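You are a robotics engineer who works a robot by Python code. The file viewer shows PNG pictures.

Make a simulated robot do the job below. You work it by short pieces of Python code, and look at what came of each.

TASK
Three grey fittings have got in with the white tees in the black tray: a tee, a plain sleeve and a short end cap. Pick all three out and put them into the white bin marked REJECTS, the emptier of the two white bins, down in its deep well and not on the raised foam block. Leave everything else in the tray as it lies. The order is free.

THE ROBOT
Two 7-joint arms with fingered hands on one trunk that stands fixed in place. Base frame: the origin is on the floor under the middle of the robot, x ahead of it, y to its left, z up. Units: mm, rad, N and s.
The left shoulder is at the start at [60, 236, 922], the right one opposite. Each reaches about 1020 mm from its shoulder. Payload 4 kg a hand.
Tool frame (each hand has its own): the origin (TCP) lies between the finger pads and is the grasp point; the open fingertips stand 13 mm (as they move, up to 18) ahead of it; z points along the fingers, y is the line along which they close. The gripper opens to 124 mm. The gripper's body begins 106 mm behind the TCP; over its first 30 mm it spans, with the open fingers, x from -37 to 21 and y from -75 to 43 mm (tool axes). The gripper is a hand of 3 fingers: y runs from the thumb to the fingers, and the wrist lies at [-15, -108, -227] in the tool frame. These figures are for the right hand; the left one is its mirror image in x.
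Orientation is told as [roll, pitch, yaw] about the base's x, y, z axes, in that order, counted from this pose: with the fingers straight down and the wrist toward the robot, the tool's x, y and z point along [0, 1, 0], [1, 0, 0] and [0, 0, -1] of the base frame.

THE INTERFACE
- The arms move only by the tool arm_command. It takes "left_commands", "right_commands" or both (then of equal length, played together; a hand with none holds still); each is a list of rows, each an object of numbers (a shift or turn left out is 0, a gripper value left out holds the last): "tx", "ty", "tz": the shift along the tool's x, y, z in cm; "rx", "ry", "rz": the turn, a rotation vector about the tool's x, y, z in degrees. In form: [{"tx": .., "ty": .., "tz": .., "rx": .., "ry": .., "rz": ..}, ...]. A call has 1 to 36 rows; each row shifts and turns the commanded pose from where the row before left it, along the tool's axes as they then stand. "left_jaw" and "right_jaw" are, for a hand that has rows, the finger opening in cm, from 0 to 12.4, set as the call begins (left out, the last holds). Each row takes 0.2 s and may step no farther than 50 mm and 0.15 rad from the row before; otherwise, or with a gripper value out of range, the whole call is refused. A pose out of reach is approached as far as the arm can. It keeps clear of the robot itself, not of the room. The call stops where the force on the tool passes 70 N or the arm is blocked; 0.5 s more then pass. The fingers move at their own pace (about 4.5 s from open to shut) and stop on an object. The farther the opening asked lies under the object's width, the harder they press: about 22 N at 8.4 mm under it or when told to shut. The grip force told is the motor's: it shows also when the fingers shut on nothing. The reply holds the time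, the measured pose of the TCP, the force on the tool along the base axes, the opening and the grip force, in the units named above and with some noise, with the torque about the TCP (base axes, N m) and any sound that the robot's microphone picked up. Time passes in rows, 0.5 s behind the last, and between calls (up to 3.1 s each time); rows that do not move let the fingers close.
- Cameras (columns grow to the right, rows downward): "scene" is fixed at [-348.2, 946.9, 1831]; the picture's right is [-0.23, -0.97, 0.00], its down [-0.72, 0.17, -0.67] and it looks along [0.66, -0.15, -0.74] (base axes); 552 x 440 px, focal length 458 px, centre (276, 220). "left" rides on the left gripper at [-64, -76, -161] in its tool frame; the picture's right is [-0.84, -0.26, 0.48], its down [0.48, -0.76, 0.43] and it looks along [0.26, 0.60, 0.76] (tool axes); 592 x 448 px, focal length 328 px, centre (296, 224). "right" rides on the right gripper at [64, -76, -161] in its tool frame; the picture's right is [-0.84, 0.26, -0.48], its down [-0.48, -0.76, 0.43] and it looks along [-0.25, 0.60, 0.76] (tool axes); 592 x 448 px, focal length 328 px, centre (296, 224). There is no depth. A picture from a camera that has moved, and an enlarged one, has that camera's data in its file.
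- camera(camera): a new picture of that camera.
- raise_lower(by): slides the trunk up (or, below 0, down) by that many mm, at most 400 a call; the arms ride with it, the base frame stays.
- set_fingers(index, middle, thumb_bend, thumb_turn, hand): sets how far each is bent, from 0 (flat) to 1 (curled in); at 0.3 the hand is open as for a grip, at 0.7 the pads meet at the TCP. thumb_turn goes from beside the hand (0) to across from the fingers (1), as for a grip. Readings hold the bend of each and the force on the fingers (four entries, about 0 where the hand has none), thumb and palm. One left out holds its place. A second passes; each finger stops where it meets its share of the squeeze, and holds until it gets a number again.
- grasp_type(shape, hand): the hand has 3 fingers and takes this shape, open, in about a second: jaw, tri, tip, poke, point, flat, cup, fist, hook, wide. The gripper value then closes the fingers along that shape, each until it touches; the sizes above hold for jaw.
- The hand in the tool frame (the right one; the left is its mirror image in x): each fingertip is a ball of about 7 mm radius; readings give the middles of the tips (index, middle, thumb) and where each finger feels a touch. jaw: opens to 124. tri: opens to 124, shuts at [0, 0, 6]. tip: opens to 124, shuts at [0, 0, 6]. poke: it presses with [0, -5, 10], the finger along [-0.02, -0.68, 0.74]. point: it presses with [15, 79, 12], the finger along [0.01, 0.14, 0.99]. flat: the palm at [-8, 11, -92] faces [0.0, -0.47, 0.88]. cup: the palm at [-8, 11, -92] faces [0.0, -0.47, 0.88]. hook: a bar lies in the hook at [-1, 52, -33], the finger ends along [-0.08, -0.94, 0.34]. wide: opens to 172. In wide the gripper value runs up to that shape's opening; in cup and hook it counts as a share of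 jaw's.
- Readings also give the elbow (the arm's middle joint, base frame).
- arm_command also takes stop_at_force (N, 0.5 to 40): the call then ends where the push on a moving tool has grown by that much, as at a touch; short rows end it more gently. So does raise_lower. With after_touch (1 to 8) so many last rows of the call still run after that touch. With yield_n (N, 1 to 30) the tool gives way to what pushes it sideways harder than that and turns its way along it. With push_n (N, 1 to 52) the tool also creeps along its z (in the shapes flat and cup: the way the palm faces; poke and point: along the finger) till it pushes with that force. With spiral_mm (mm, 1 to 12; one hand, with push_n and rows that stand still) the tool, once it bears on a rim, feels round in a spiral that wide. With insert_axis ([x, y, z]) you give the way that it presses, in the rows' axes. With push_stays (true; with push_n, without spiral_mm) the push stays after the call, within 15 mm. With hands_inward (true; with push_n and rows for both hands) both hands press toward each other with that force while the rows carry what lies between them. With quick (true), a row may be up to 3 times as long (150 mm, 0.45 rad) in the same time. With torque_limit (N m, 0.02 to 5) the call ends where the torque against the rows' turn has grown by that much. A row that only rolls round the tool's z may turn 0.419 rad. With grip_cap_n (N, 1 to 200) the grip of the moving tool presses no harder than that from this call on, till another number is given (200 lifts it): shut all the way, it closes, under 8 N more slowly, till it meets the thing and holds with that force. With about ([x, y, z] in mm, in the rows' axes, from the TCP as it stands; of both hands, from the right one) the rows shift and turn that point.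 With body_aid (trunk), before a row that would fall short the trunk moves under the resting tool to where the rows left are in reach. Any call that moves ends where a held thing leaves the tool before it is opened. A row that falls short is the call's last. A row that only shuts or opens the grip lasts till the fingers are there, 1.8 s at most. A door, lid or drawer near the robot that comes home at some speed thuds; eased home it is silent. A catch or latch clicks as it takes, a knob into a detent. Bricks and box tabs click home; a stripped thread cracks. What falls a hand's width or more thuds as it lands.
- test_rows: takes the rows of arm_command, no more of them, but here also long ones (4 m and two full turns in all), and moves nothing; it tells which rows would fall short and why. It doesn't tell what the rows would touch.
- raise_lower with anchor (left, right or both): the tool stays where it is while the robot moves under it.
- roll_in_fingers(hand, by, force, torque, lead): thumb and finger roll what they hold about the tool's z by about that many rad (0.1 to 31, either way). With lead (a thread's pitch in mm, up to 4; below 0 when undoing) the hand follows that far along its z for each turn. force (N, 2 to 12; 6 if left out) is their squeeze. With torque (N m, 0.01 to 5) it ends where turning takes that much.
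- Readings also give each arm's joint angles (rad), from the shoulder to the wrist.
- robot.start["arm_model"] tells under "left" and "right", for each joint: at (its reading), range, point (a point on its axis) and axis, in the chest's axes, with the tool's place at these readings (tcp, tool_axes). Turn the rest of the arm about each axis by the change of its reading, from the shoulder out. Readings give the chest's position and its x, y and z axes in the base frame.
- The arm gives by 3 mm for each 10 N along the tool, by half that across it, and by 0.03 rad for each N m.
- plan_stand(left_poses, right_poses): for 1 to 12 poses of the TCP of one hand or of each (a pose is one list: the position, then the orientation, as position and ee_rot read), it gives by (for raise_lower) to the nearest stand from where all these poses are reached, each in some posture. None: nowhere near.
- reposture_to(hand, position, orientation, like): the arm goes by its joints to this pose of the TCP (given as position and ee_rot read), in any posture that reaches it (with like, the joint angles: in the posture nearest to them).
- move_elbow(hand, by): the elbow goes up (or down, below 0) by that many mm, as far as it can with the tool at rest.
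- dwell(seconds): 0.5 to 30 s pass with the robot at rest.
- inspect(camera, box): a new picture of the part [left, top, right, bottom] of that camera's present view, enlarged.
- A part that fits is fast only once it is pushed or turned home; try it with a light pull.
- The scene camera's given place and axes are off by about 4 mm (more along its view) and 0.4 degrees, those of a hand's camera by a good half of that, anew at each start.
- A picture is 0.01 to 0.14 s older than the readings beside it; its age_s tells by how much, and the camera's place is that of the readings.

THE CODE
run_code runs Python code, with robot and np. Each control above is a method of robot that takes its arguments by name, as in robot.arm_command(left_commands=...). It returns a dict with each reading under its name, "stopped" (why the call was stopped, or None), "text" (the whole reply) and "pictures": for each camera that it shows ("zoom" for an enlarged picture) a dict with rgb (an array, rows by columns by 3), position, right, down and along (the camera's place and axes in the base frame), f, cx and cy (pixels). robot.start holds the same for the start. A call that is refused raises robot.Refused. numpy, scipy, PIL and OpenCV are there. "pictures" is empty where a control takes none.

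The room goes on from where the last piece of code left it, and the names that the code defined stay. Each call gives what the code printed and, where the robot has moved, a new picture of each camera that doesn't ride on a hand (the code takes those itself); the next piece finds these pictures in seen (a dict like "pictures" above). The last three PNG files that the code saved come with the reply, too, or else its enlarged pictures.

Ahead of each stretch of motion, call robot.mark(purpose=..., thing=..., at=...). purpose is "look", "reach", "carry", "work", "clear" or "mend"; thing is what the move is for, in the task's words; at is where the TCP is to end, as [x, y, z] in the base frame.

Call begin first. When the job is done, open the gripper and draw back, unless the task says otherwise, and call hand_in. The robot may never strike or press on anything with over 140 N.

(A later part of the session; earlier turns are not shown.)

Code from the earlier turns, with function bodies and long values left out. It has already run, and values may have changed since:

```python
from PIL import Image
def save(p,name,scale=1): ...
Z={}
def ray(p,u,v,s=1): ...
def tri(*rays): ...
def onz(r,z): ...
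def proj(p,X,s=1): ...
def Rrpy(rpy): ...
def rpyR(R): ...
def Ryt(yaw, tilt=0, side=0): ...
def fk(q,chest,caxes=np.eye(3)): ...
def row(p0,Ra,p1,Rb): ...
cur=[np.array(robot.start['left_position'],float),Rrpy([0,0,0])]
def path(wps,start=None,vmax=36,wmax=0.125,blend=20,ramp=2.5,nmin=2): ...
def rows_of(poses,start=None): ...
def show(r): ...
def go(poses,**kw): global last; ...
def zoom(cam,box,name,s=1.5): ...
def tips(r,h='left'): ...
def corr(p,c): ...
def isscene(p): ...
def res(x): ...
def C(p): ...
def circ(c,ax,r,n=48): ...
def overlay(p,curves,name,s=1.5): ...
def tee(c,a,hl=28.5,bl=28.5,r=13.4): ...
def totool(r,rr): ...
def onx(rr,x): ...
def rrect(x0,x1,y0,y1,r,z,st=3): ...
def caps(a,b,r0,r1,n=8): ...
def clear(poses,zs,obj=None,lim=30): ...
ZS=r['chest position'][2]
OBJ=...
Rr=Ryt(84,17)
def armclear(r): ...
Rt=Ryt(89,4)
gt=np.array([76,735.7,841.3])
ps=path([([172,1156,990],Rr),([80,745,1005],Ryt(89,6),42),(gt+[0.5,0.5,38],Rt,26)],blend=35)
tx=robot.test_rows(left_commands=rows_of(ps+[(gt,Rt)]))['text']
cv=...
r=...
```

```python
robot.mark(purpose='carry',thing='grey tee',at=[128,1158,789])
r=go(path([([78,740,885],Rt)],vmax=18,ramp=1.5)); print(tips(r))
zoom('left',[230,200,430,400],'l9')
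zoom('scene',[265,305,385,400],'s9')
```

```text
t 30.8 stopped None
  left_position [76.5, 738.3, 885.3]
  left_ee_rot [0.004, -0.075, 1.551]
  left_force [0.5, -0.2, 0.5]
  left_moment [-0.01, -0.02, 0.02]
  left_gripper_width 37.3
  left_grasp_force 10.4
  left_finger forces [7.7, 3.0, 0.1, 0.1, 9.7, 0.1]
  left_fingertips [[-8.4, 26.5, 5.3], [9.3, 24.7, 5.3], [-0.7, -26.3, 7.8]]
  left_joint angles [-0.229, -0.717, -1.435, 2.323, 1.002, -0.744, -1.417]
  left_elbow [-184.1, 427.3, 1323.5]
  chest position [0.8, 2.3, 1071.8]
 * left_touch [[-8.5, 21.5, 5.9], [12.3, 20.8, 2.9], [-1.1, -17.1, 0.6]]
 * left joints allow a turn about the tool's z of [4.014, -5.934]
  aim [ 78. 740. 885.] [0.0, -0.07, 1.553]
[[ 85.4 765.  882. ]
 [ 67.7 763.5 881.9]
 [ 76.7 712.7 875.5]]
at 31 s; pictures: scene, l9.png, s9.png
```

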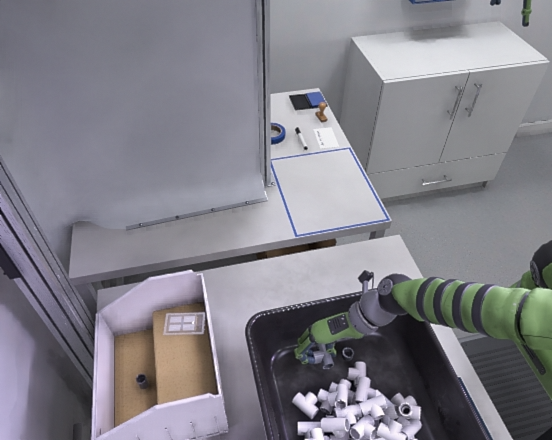

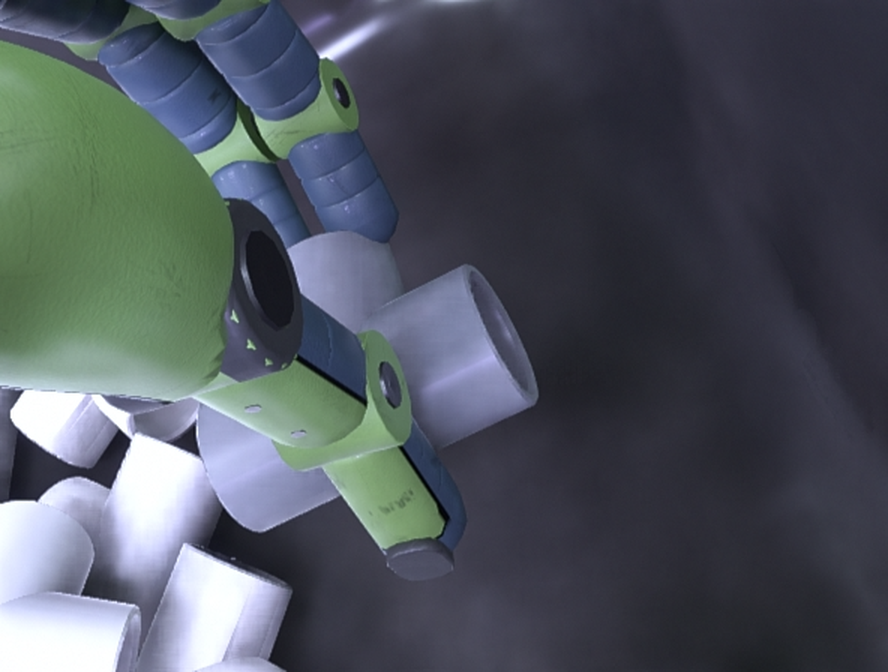

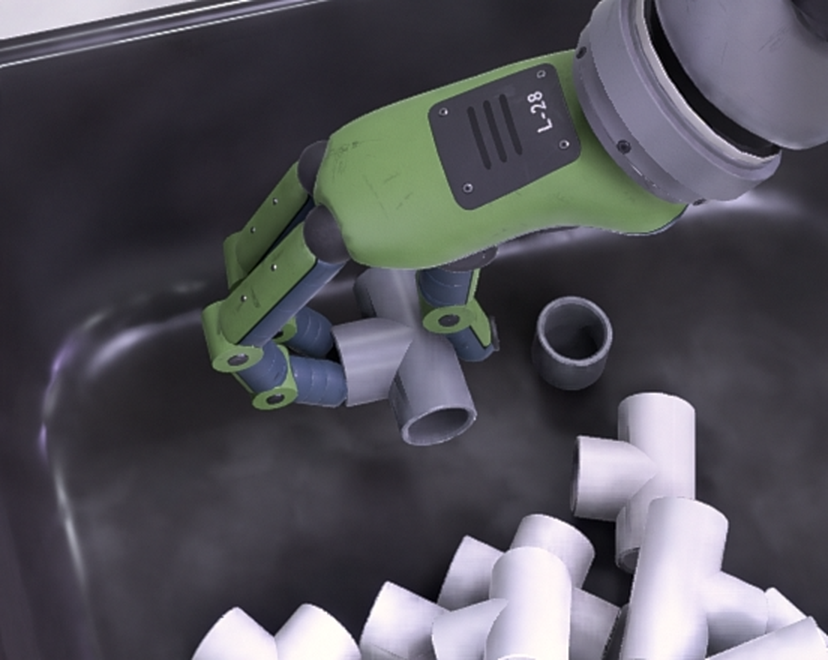

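```python
R2=Ryt(89,17); pt=np.array([120,1159,787.])
OBJ=caps([-20,-6,7],[20,-6,7],15,15)+[[0,12,7,15]]
ps=path([([82,760,1000],Ryt(89,6)),([118,1160,985],R2,38),(pt+[0,0,50],R2,28),(pt,R2,16)],blend=35)
tx=robot.test_rows(left_commands=rows_of(ps))['text']; print(len(ps),clear(ps,ZS,OBJ,lim=40),tx)
if tx.startswith('every'):
    robot.mark(purpose='carry',thing='grey tee',at=pt.tolist())
    r10=go(ps); print(armclear(r10))
    if not r10['stopped'] and np.linalg.norm(np.array(r10['left_position'])-pt)<7:
        robot.mark(purpose='clear',thing='grey tee',at=pt.tolist())
        r=go([tuple(cur)],left_jaw=5.4)
    L10=robot.camera(camera='left')['pictures']['left']; save(L10,'L10.png',2)
    zoom('scene',[90,280,260,440],'s10')
```

```text
24 ({('obj', 'tray'): (30.6, 7), ('th', 'tray'): (34.1, 8), ('th', 'foam'): (14.2, 23), ('idx', 'bin'): (20.7, 23), ('mid', 'bin'): (18.7, 23), ('obj', 'foam'): (30.0, 23), ('wrist', 'bin'): (14.9, 23), ('arm', 'tray'): (1.4, 23), ('cam', 'bin'): (30.4, 23), ('arm', 'bin'): (18.3, 23)}, 'reach', 384, 762) every row is in reach
left fingertips at the last pose, as now bent (base frame): [[128.0, 1183.0, 790.0], [111.0, 1183.0, 789.0], [119.0, 1134.0, 771.0]]
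t 36.0 stopped None
  left_position [118.7, 1158.3, 786.5]
  left_ee_rot [0.002, -0.295, 1.547]
  left_force [0.0, 0.3, -1.0]
  left_moment [0.01, -0.01, 0.03]
  left_gripper_width 37.3
  left_grasp_force 12.1
  left_finger forces [8.5, 3.1, 0.0, 0.1, 10.7, 0.0]
  left_fingertips [[-8.0, 24.7, 5.2], [9.3, 24.7, 5.3], [-0.8, -26.0, 8.4]]
  left_joint angles [-1.351, -1.248, -1.908, 0.588, 1.326, -0.483, -2.419]
  left_elbow [14.2, 637.1, 1049.9]
  chest position [1.2, 2.9, 1073.7]
 * left_touch [[-8.9, 21.3, 4.4], [10.9, 20.2, 3.3], [-2.4, -17.1, 1.5]]
 * left joints allow a turn about the tool's z of [0.0, -0.524]
  aim [ 120. 1159.  787.] [0.0, -0.297, 1.553]
(array([100.1, 989.4, 972.3]), array([100.8, 988.4, 973.3]), [-0.326, -0.914, 0.24], {'tray': 12.0, 'bin': 18.9, 'foam': 129.3})
t 38.3 stopped None
  left_position [117.8, 1157.2, 786.0]
  left_ee_rot [0.0, -0.294, 1.552]
  left_force [-0.1, -0.3, 0.4]
  left_moment [0.02, 0.05, 0.02]
  left_gripper_width 53.6
  left_grasp_force 0.1
  left_finger forces [0.0, 0.0, 0.0, 0.0, 0.0, 0.0]
  left_fingertips [[-8.0, 34.0, 5.3], [8.5, 33.4, 5.2], [0.0, -34.9, 7.7]]
  left_joint angles [-1.344, -1.244, -1.911, 0.6, 1.319, -0.483, -2.405]
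  left_elbow [11.3, 631.4, 1046.4]
  chest position [1.1, 2.9, 1073.7]
 * left_mean force [0.07, 0.19, 0.07]
 * right_mean force [-0.07, 0.16, -0.11]
 * left joints allow a turn about the tool's z of [0.0, -0.524]
  aim [ 120. 1159.  787.] [0.0, -0.297, 1.553]
at 38 s; pictures: scene, L10.png, s10.png
```

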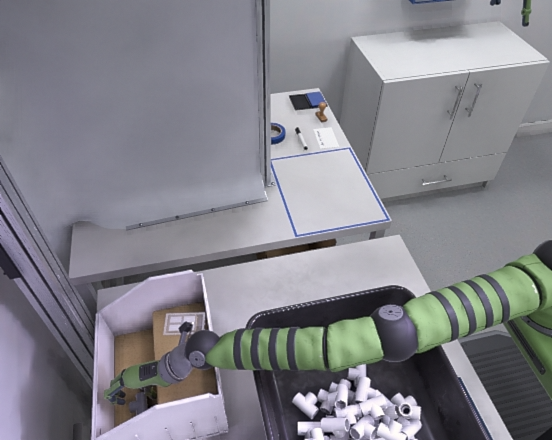

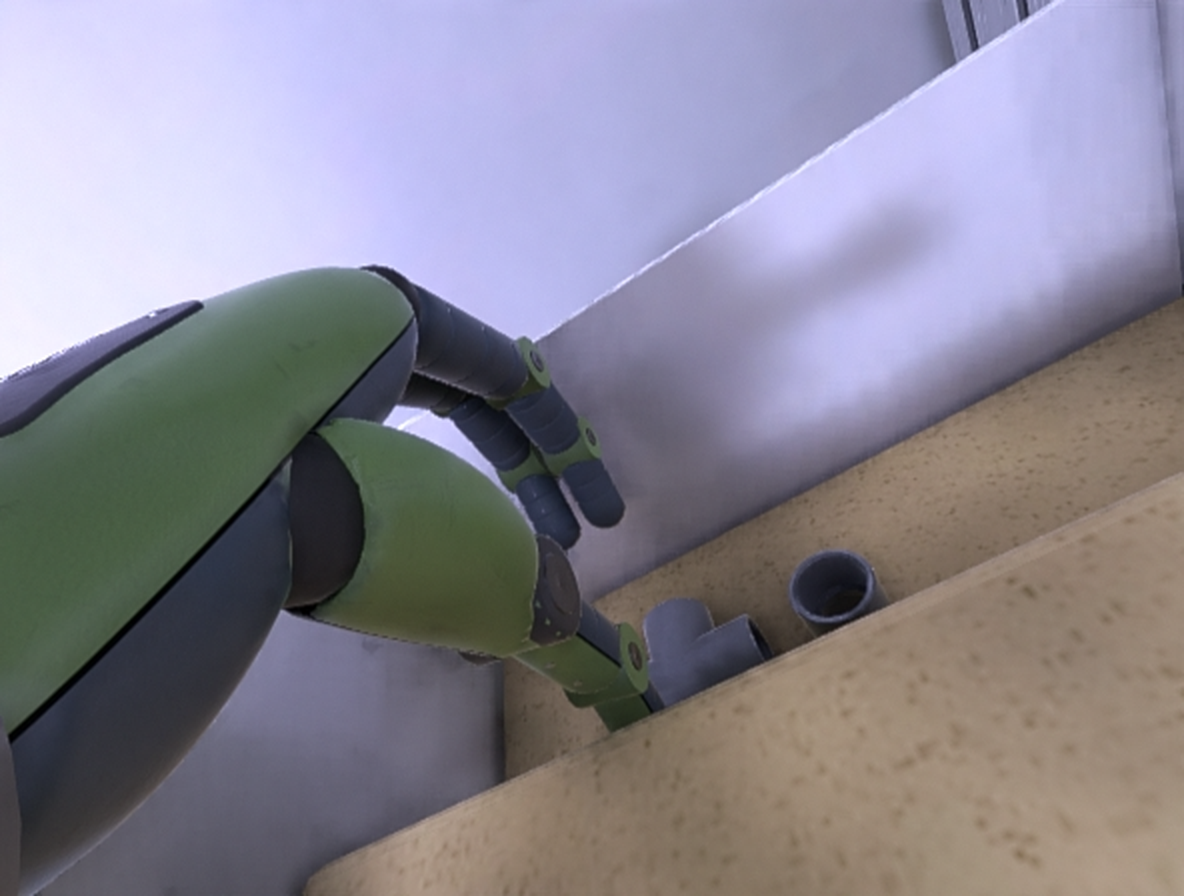

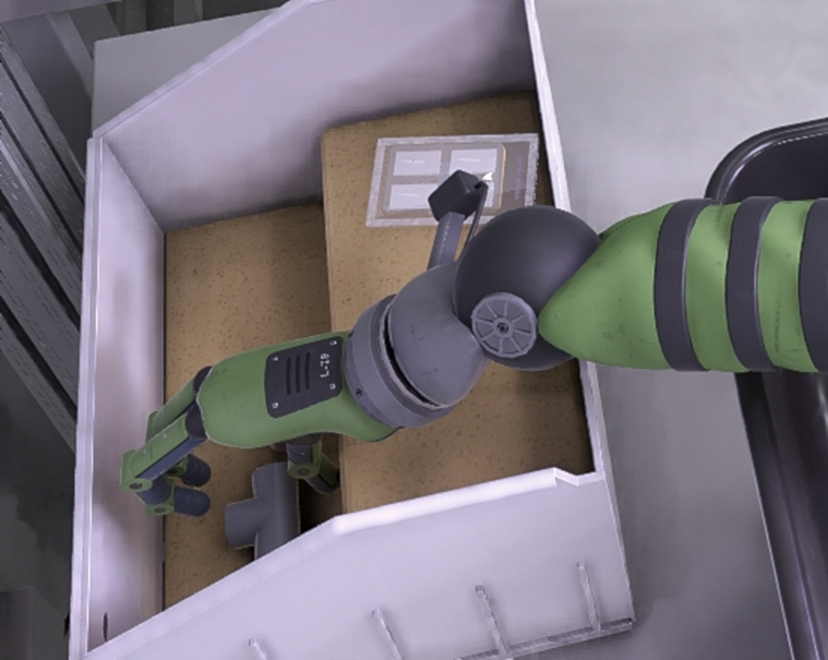

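```python
print(tri(ray(C(Z['fit']),605,187,1.5),ray(C(Z['l7']),411,612,1.5)))
Rc=Ryt(90,3.5); gc=np.array([85.6,667.6,841.3])
ps=path([([118,1157,990],R2),([88,690,1005],Ryt(90,4),42),(gc+[1,2,36],Rc,26)],blend=35)
tx=robot.test_rows(left_commands=rows_of(ps+[(gc,Rc)]))['text']; print(len(ps),clear(ps+[(gc,Rc)],ZS,lim=45),tx)
if tx.startswith('every'):
    robot.mark(purpose='reach',thing='grey short end cap',at=gc.tolist())
    r11=go(ps,left_jaw=4.6)
    cv=[circ([85.6,670.3,843],[0,0,1],12.4),circ([85.6,670.3,823],[0,0,1],12.4)]
    overlay(zoom('left',[250,230,450,400],'l11'),cv,'l11.png')
    overlay(zoom('scene',[285,295,405,390],'s11'),cv+[circ(t,t-Z['s2']['position'],7) for t in tips(r11)],'s11.png')
```

```text
(array([ 85.9, 670. , 842.2]), [0.2, 0.2])
24 ({('idx', 'bin'): (22.3, 0), ('mid', 'bin'): (20.2, 0), ('th', 'foam'): (14.0, 1), ('palm', 'bin'): (44.3, 0), ('wrist', 'bin'): (20.4, 0), ('cam', 'bin'): (32.3, 0), ('arm', 'tray'): (7.4, 0), ('arm', 'bin'): (25.1, 0), ('th', 'tray'): (26.1, 24), ('idx', 'tray'): (20.0, 24), ('mid', 'tray'): (35.9, 24), ('cam', 'tray'): (44.4, 24)}, 'reach', 311, 761) every row is in reach
left fingertips at the last pose, as now bent (base frame): [[92.0, 700.0, 838.0], [75.0, 700.0, 838.0], [84.0, 631.0, 832.0]]
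t 44.3 stopped None
  left_position [84.6, 667.1, 876.6]
  left_ee_rot [0.0, -0.062, 1.569]
  left_force [-0.1, -0.5, -1.2]
  left_moment [-0.02, 0.01, 0.01]
  left_gripper_width 46.3
  left_grasp_force 0.1
  left_finger forces [0.0, 0.1, 0.1, 0.0, 0.1, 0.0]
  left_fingertips [[-8.4, 28.9, 5.1], [8.9, 29.8, 5.5], [-0.4, -31.0, 7.0]]
  left_joint angles [-0.131, -0.677, -1.363, 2.522, 0.906, -0.798, -1.213]
  left_elbow [-178.4, 408.9, 1343.7]
  chest position [0.5, 1.7, 1072.5]
 * left joints allow a turn about the tool's z of [4.363, -5.934]
  aim [ 86.6 669.6 877.3] [-0.0, -0.061, 1.571]
at 44 s; pictures: scene, l11.png, s11.png
```

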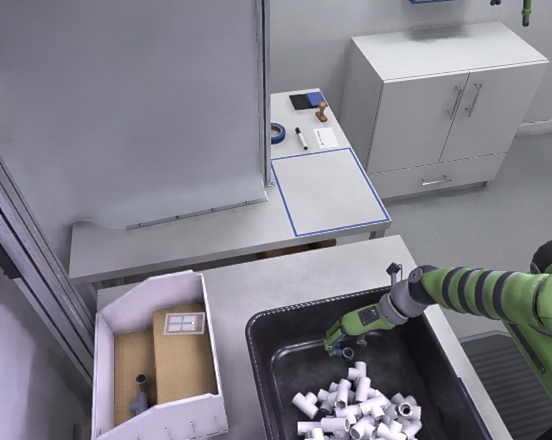

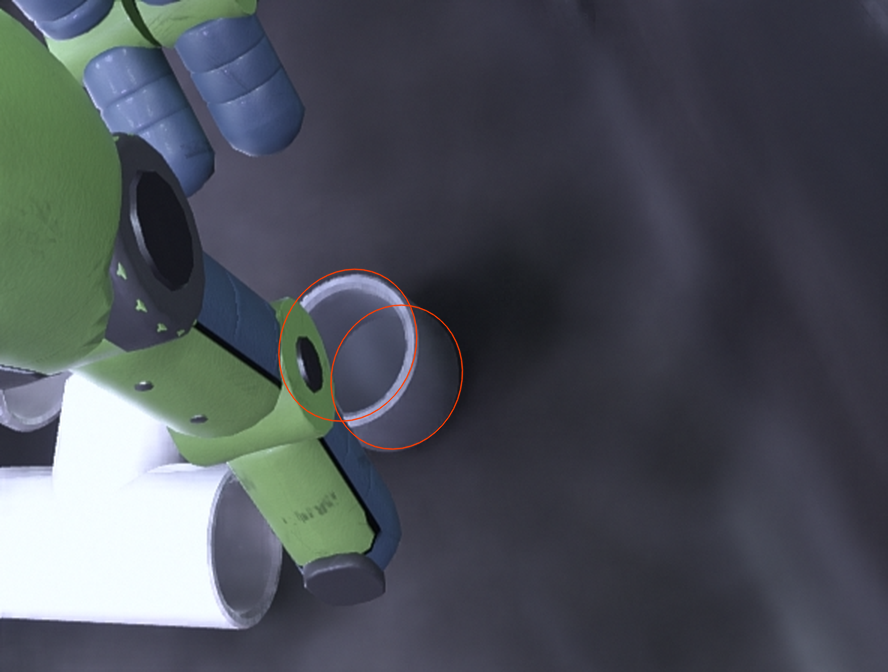

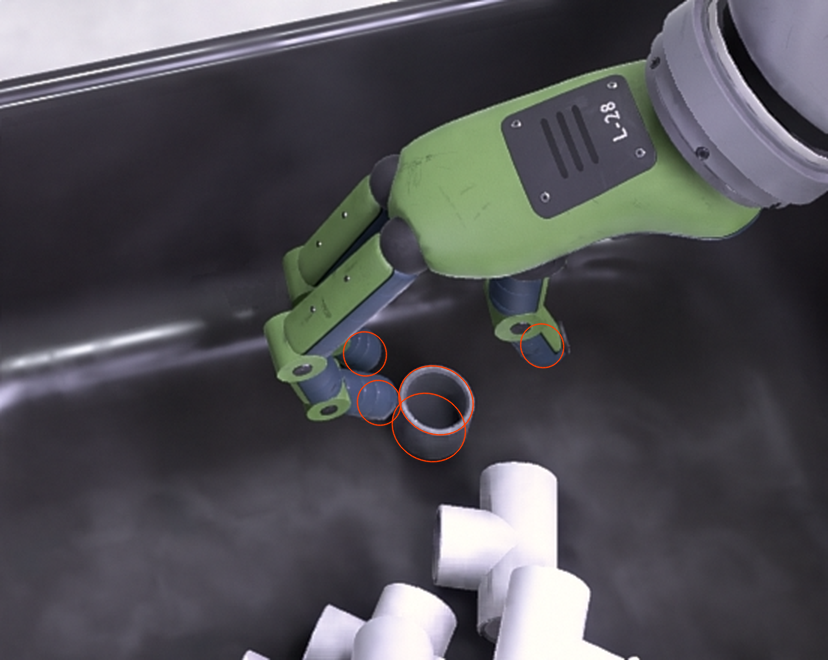

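```python
robot.mark(purpose='reach',thing='grey short end cap',at=gc.tolist())
r=go(path([([87.2,669.2,841.3],Rc)],vmax=14,ramp=2)); print(tips(r))
if not r['stopped'] and max(r['left_finger forces'])<1 and np.linalg.norm(np.array(r['left_position'])-gc)<3.5:
    r=go([tuple(cur)],left_jaw=1.0,grip_cap_n=10); print(tips(r))
overlay(zoom('left',[230,200,430,400],'l12'),cv,'l12.png')
zoom('scene',[285,295,405,390],'s12')
```

```text
t 45.8 stopped None
  left_position [85.8, 666.2, 841.5]
  left_ee_rot [-0.001, -0.063, 1.569]
  left_force [0.6, -0.4, 0.2]
  left_moment [0.01, 0.05, -0.04]
  left_gripper_width 46.3
  left_grasp_force 0.1
  left_finger forces [0.0, 0.0, 0.0, 0.0, 0.0, 0.0]
  left_fingertips [[-8.4, 28.9, 5.1], [8.9, 29.8, 5.5], [-0.4, -31.0, 7.0]]
  left_joint angles [-0.264, -0.737, -1.52, 2.527, 0.778, -0.871, -1.152]
  left_elbow [-186.7, 438.0, 1313.1]
  chest position [0.5, 1.7, 1072.7]
 * left joints allow a turn about the tool's z of [4.363, -5.934]
  aim [ 87.2 669.2 841.3] [-0.0, -0.061, 1.571]
[[ 94.3 695.3 838.2]
 [ 77.  696.3 837.9]
 [ 86.2 635.7 832.6]]
t 47.2 stopped None
  left_position [85.8, 666.2, 841.6]
  left_ee_rot [-0.001, -0.063, 1.569]
  left_force [-0.8, -0.5, -0.1]
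  left_moment [0.04, 0.03, 0.0]
  left_gripper_width 22.8
  left_grasp_force 10.6
  left_finger forces [6.2, 3.8, 0.1, 0.0, 9.6, 0.0]
  left_fingertips [[-8.2, 17.1, 5.2], [8.9, 18.4, 4.4], [-0.3, -19.7, 7.7]]
  left_joint angles [-0.264, -0.737, -1.52, 2.527, 0.778, -0.871, -1.152]
  left_elbow [-186.7, 440.0, 1315.9]
  chest position [0.5, 1.7, 1072.7]
 * left_mean force [-0.07, 0.07, 0.41]
 * left_touch [[-6.7, 11.7, 5.3], [6.9, 12.7, 4.7], [-0.9, -9.7, -2.2]]
 * right_mean force [0.02, 0.14, -0.16]
 * left joints allow a turn about the tool's z of [4.363, -5.934]
  aim [ 87.2 669.2 841.3] [-0.0, -0.061, 1.571]
[[ 94.  683.6 837.5]
 [ 76.9 684.9 838.4]
 [ 86.1 647.  832.7]]
at 47 s; pictures: scene, l12.png, s12.png
```

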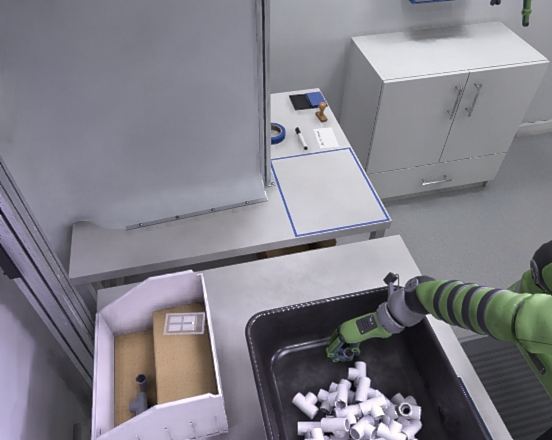

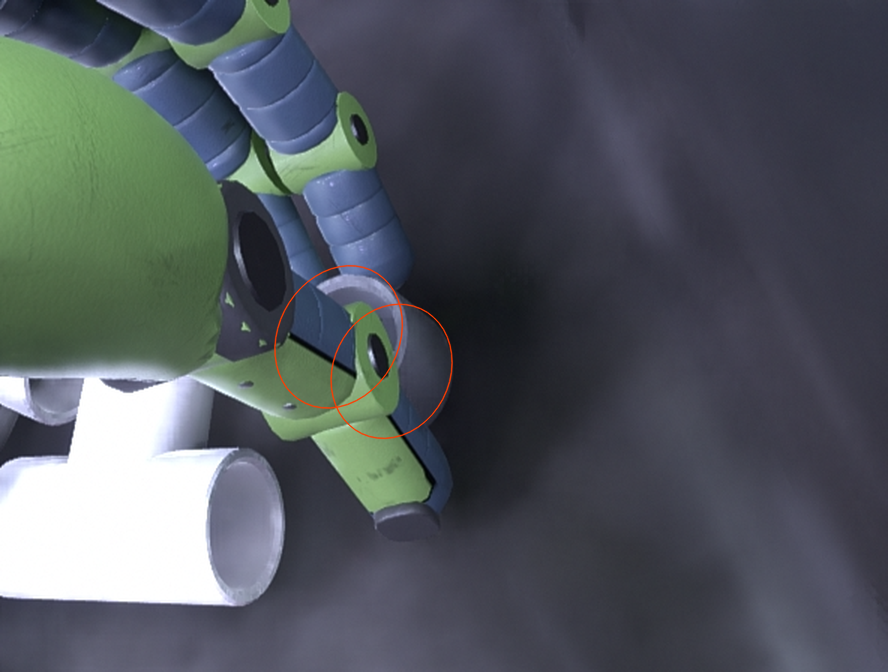

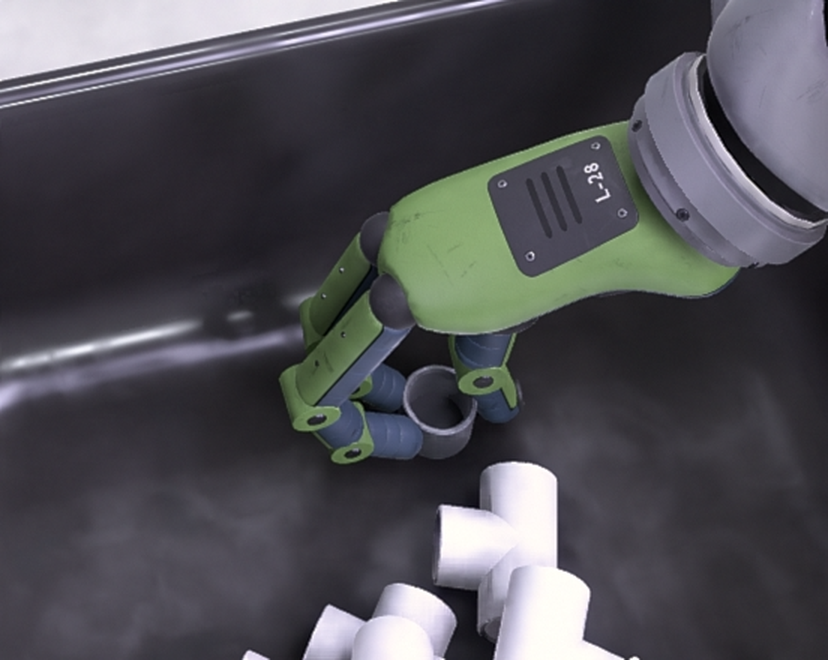

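```python
robot.mark(purpose='carry',thing='grey short end cap',at=[212,1154,789])
r=go(path([([88,672,880],Rc)],vmax=16,ramp=1.5)); print(tips(r))
zoom('left',[230,200,430,400],'l13')
zoom('scene',[285,295,405,390],'s13')
```

```text
t 48.6 stopped None
  left_position [85.9, 670.0, 879.1]
  left_ee_rot [0.001, -0.063, 1.569]
  left_force [-0.8, -0.5, 0.1]
  left_moment [-0.06, 0.01, 0.02]
  left_gripper_width 22.7
  left_grasp_force 10.2
  left_finger forces [6.2, 3.8, 0.0, 0.0, 9.6, 0.0]
  left_fingertips [[-8.2, 17.1, 5.2], [8.9, 18.4, 4.4], [-0.3, -19.7, 7.7]]
  left_joint angles [-0.124, -0.661, -1.353, 2.513, 0.92, -0.784, -1.216]
  left_elbow [-171.9, 409.4, 1346.4]
  chest position [0.4, 2.0, 1071.9]
 * left_touch [[-5.4, 12.0, 4.8], [7.7, 12.8, 4.7], [-1.5, -10.3, -1.9]]
 * left joints allow a turn about the tool's z of [4.363, -5.934]
  aim [ 88. 672. 880.] [-0.0, -0.061, 1.571]
[[ 94.1 687.4 875. ]
 [ 77.  688.7 875.9]
 [ 86.2 650.8 870.2]]
at 49 s; pictures: scene, l13.png, s13.png
```

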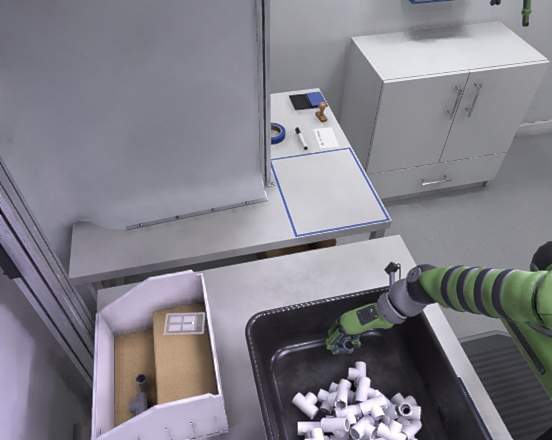

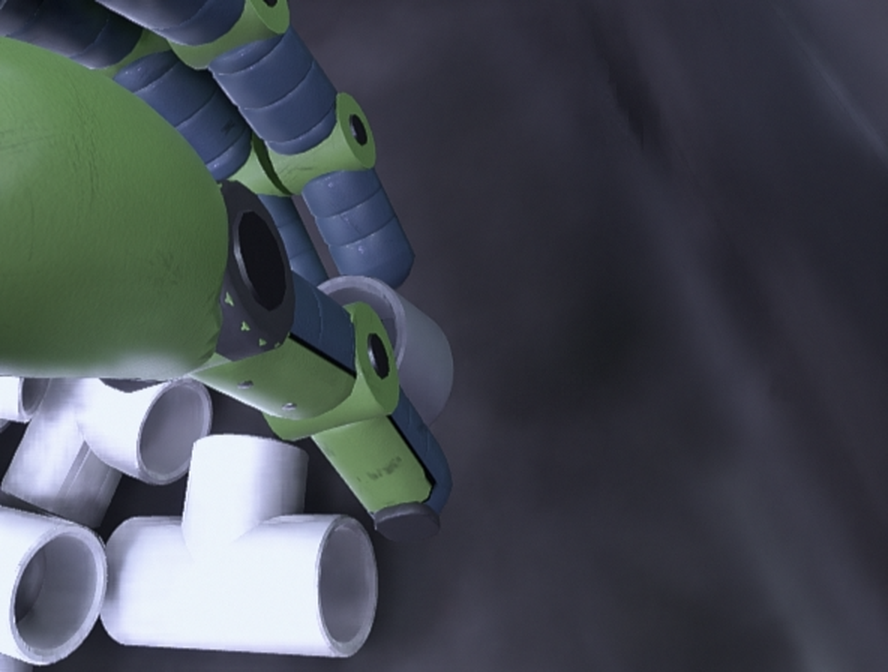

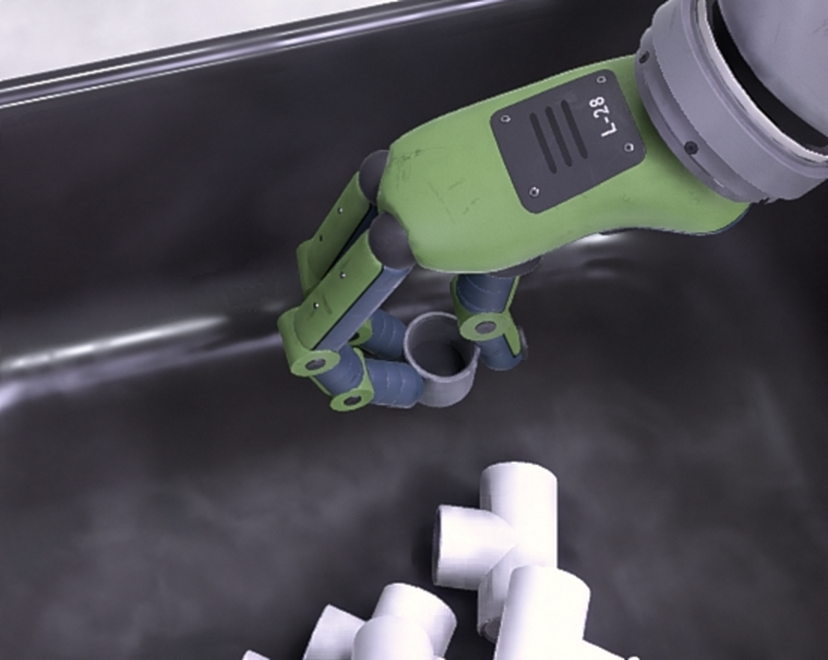

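```python
R3=Ryt(83,17.7); pc=np.array([213,1154,790.])
OBJ=[[0,0,9,16]]
ps=path([([92,710,1000],Ryt(89,5)),([205,1155,985],R3,38),(pc+[0,0,50],R3,28),(pc,R3,16)],blend=35)
tx=robot.test_rows(left_commands=rows_of(ps))['text']; cl=clear(ps,ZS,OBJ,lim=40); print(len(ps),cl,tx)
if tx.startswith('every') and min(v[0] for v in cl[0].values())>1:
    robot.mark(purpose='carry',thing='grey short end cap',at=pc.tolist())
    r14=go(ps); print(armclear(r14))
    if not r14['stopped'] and np.linalg.norm(np.array(r14['left_position'])-pc)<7:
        robot.mark(purpose='clear',thing='grey short end cap',at=pc.tolist())
        r=go([tuple(cur)],left_jaw=4.2)
    L14=robot.camera(camera='left')['pictures']['left']; save(L14,'L14.png',2)
    zoom('scene',[90,270,260,440],'s14')
```

```text
26 ({('obj', 'tray'): (29.1, 8), ('th', 'tray'): (32.4, 9), ('th', 'foam'): (9.6, 23), ('mid', 'bin'): (24.3, 25), ('obj', 'foam'): (30.7, 23), ('idx', 'bin'): (28.3, 25), ('wrist', 'bin'): (13.2, 25), ('cam', 'bin'): (18.5, 25), ('arm', 'tray'): (3.5, 25), ('arm', 'bin'): (18.6, 25)}, 'reach', 319, 765) every row is in reach
left fingertips at the last pose, as now bent (base frame): [[222.0, 1168.0, 789.0], [205.0, 1171.0, 790.0], [210.0, 1135.0, 775.0]]
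t 54.5 stopped None
  left_position [211.8, 1153.2, 788.7]
  left_ee_rot [0.002, -0.306, 1.447]
  left_force [-0.3, -0.2, -0.6]
  left_moment [-0.02, 0.0, -0.02]
  left_gripper_width 23.9
  left_grasp_force 9.9
  left_finger forces [5.6, 4.6, 0.0, 0.0, 10.0, 0.1]
  left_fingertips [[-8.3, 16.0, 6.4], [9.4, 17.5, 4.9], [-0.4, -20.0, 8.9]]
  left_joint angles [-1.478, -1.244, -1.962, 0.541, 1.374, -0.466, -2.464]
  left_elbow [59.5, 631.7, 1046.7]
  chest position [3.3, 2.6, 1071.3]
 * left_touch [[-7.2, 11.5, 4.7], [6.7, 13.8, 5.0], [-1.1, -9.0, -1.8]]
 * left joints allow a turn about the tool's z of [0.0, -0.524]
  aim [ 213. 1154.  790.] [0.0, -0.309, 1.449]
(array([176.2, 984.9, 972.6]), array([176.9, 984.1, 973.3]), [-0.393, -0.89, 0.232], {'tray': 11.9, 'bin': 18.1, 'foam': 129.7})
t 55.7 stopped None
  left_position [211.8, 1153.2, 788.8]
  left_ee_rot [0.002, -0.306, 1.447]
  left_force [0.3, -0.5, -0.2]
  left_moment [-0.04, 0.0, -0.01]
  left_gripper_width 42.4
  left_grasp_force 0.1
  left_finger forces [0.1, 0.1, 0.0, 0.1, 0.0, 0.1]
  left_fingertips [[-8.2, 28.1, 4.8], [9.4, 27.8, 5.5], [-0.5, -29.2, 8.2]]
  left_joint angles [-1.478, -1.244, -1.962, 0.541, 1.374, -0.466, -2.464]
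  left_elbow [59.5, 631.7, 1046.7]
  chest position [3.3, 2.6, 1071.3]
 * left_mean force [-0.15, -0.06, -0.06]
 * right_mean force [-0.12, -0.04, -0.25]
 * left joints allow a turn about the tool's z of [0.0, -0.524]
  aim [ 213. 1154.  790.] [0.0, -0.309, 1.449]
at 56 s; pictures: scene, L14.png, s14.png
```

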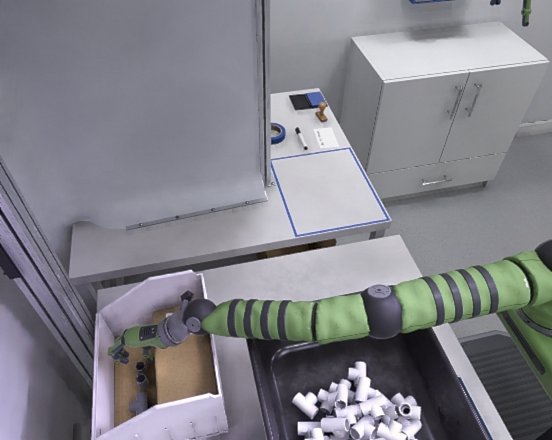

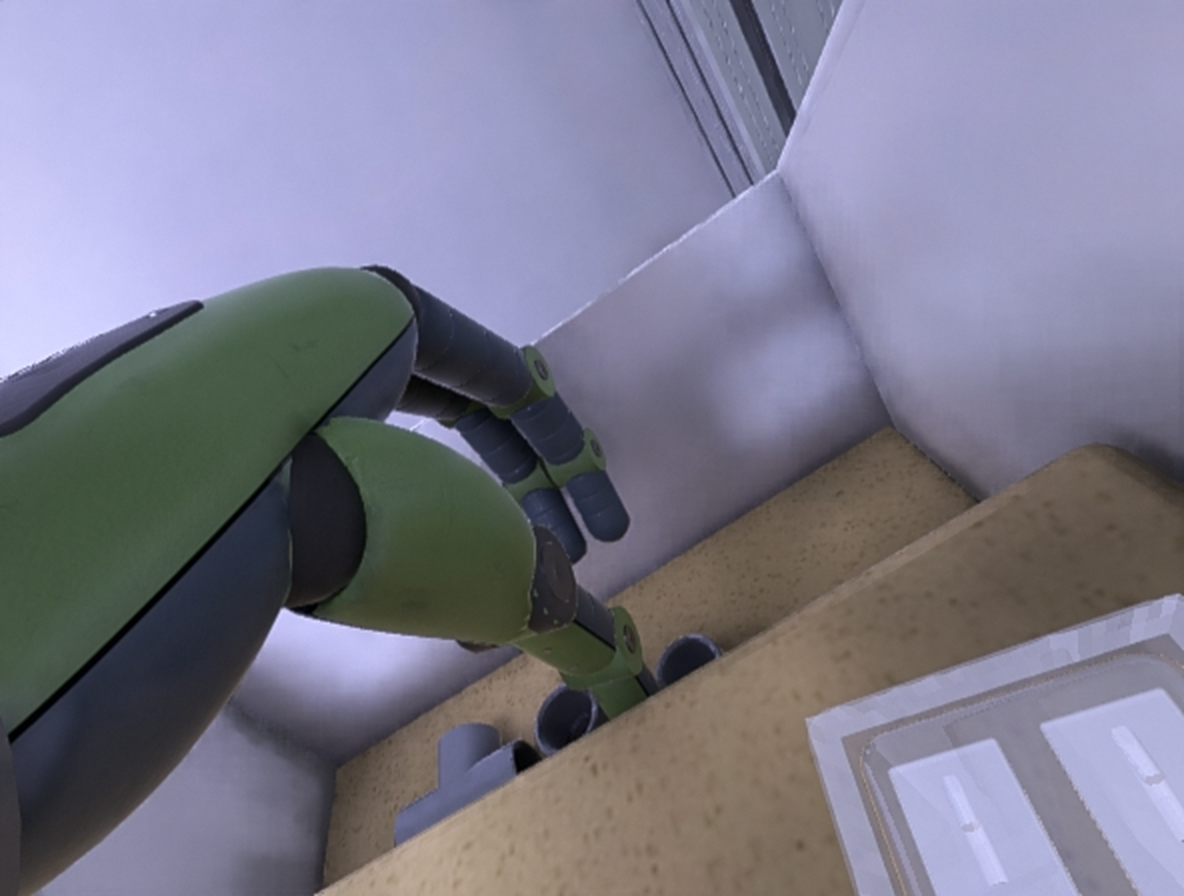

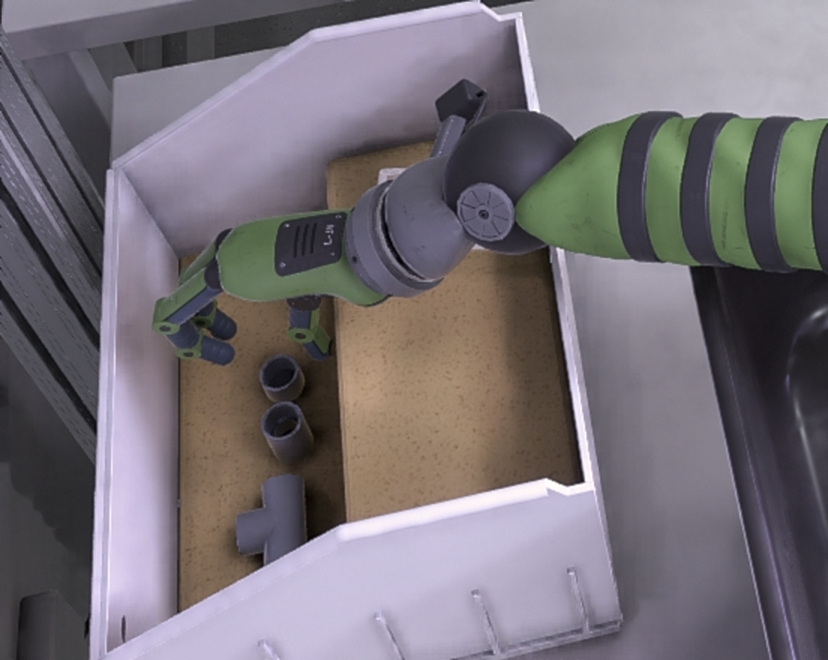

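```python
ps=path([([208,1154,985],R3),([185,930,1090],Ryt(82,12))],blend=35)
tx=robot.test_rows(left_commands=rows_of(ps))['text']; print(len(ps),clear(ps,ZS,lim=40),tx)
if tx.startswith('every'):
    robot.mark(purpose='clear',thing='white bin marked REJECTS',at=[185,930,1090])
    r=go(ps)
a=zoom('scene',[235,275,500,440],'tray_end'); b=zoom('scene',[80,260,260,440],'bin_end')
Image.fromarray(np.vstack([np.hstack([Z['tray']['rgb'],a['rgb']]),np.hstack([Z['bin']['rgb'],b['rgb']])]).astype(np.uint8)).save('cmp.png')
L15=robot.camera(camera='left')['pictures']['left']; save(L15,'L15.png',2)
```

```text
15 ({('idx', 'bin'): (29.7, 0), ('mid', 'bin'): (25.5, 0), ('th', 'foam'): (9.6, 0), ('wrist', 'bin'): (19.0, 0), ('cam', 'bin'): (21.2, 0), ('arm', 'tray'): (9.5, 0), ('arm', 'bin'): (25.4, 0)}, 'reach', 594, 764) every row is in reach
left fingertips at the last pose, as now bent (base frame): [[196.0, 955.0, 1090.0], [179.0, 958.0, 1090.0], [180.0, 902.0, 1076.0]]
t 59.2 stopped None
  left_position [182.3, 928.2, 1089.3]
  left_ee_rot [0.005, -0.206, 1.432]
  left_force [-0.1, -0.6, 0.2]
  left_moment [0.02, 0.01, 0.0]
  left_gripper_width 41.9
  left_grasp_force 0.1
  left_finger forces [0.0, 0.0, 0.0, 0.1, 0.0, 0.1]
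  left_fingertips [[-8.2, 28.1, 4.8], [9.4, 27.8, 5.5], [-0.1, -28.7, 7.5]]
  left_joint angles [-0.576, -0.473, -1.494, 1.613, 1.728, -0.654, -2.149]
  left_elbow [-68.2, 481.1, 1362.3]
  chest position [2.1, 2.5, 1071.9]
 * left joints allow a turn about the tool's z of [0.524, -2.094]
  aim [ 185.  930. 1090.] [0.0, -0.209, 1.431]
at 59 s; pictures: scene, bin_end.png, cmp.png, L15.png
```

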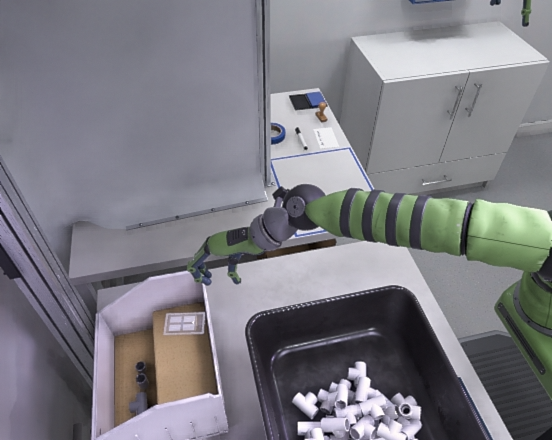

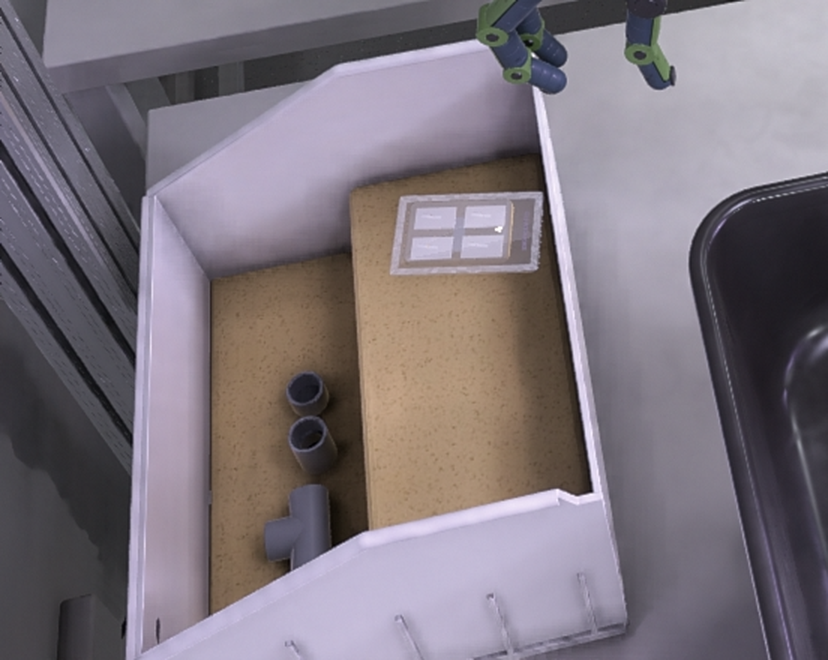

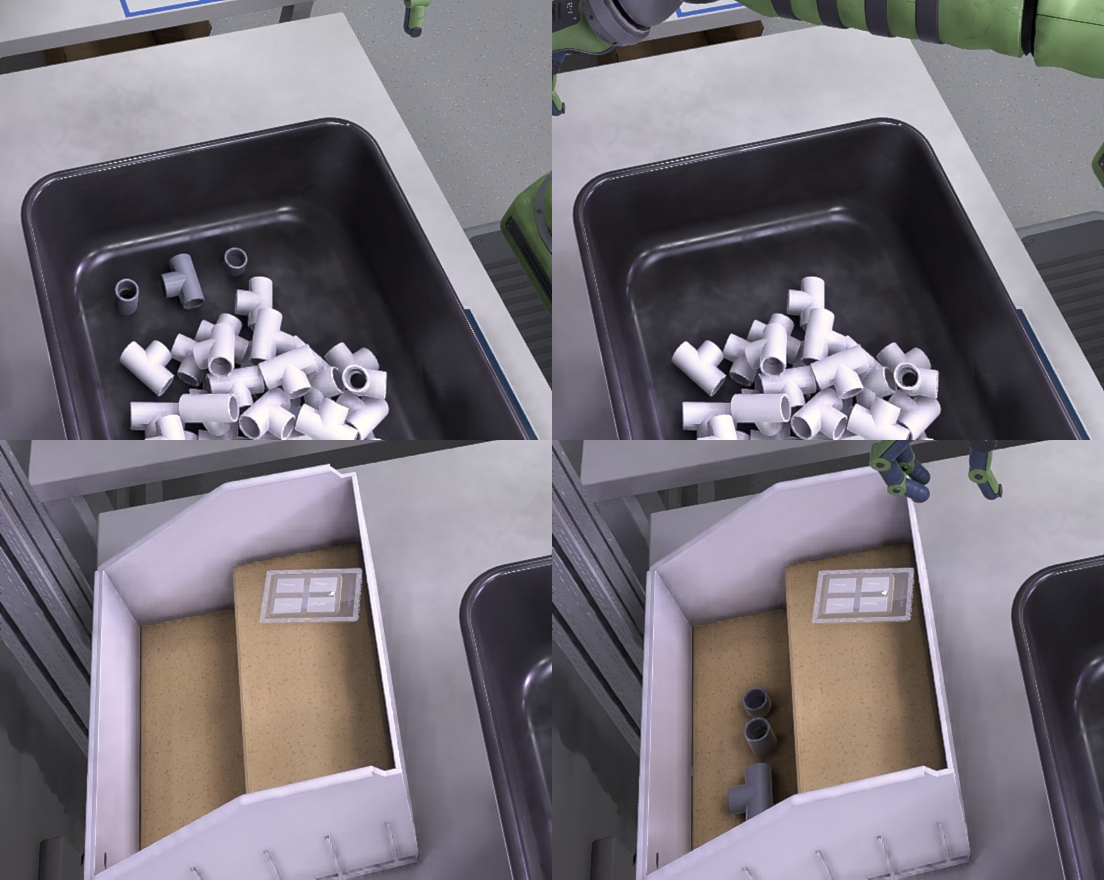

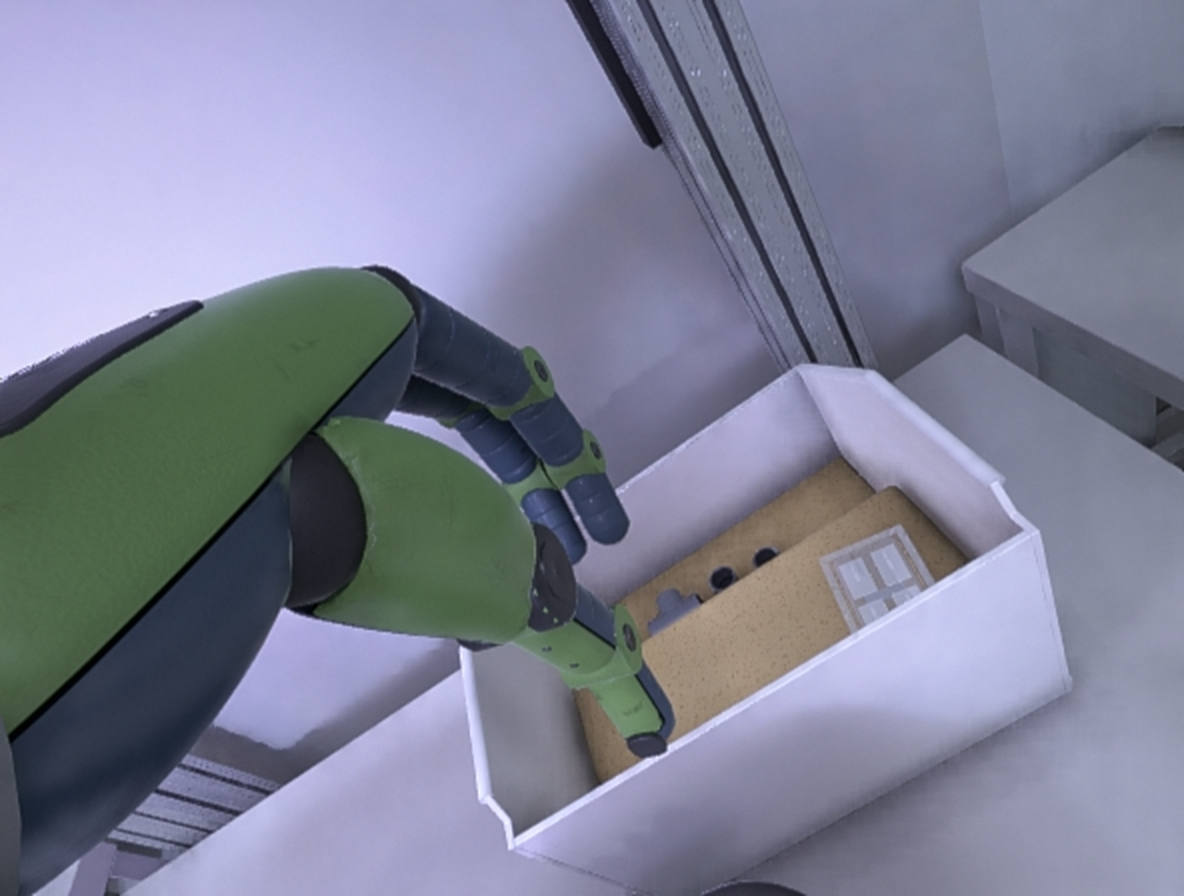

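Request:
hand_in()

```text
Handed in.
```

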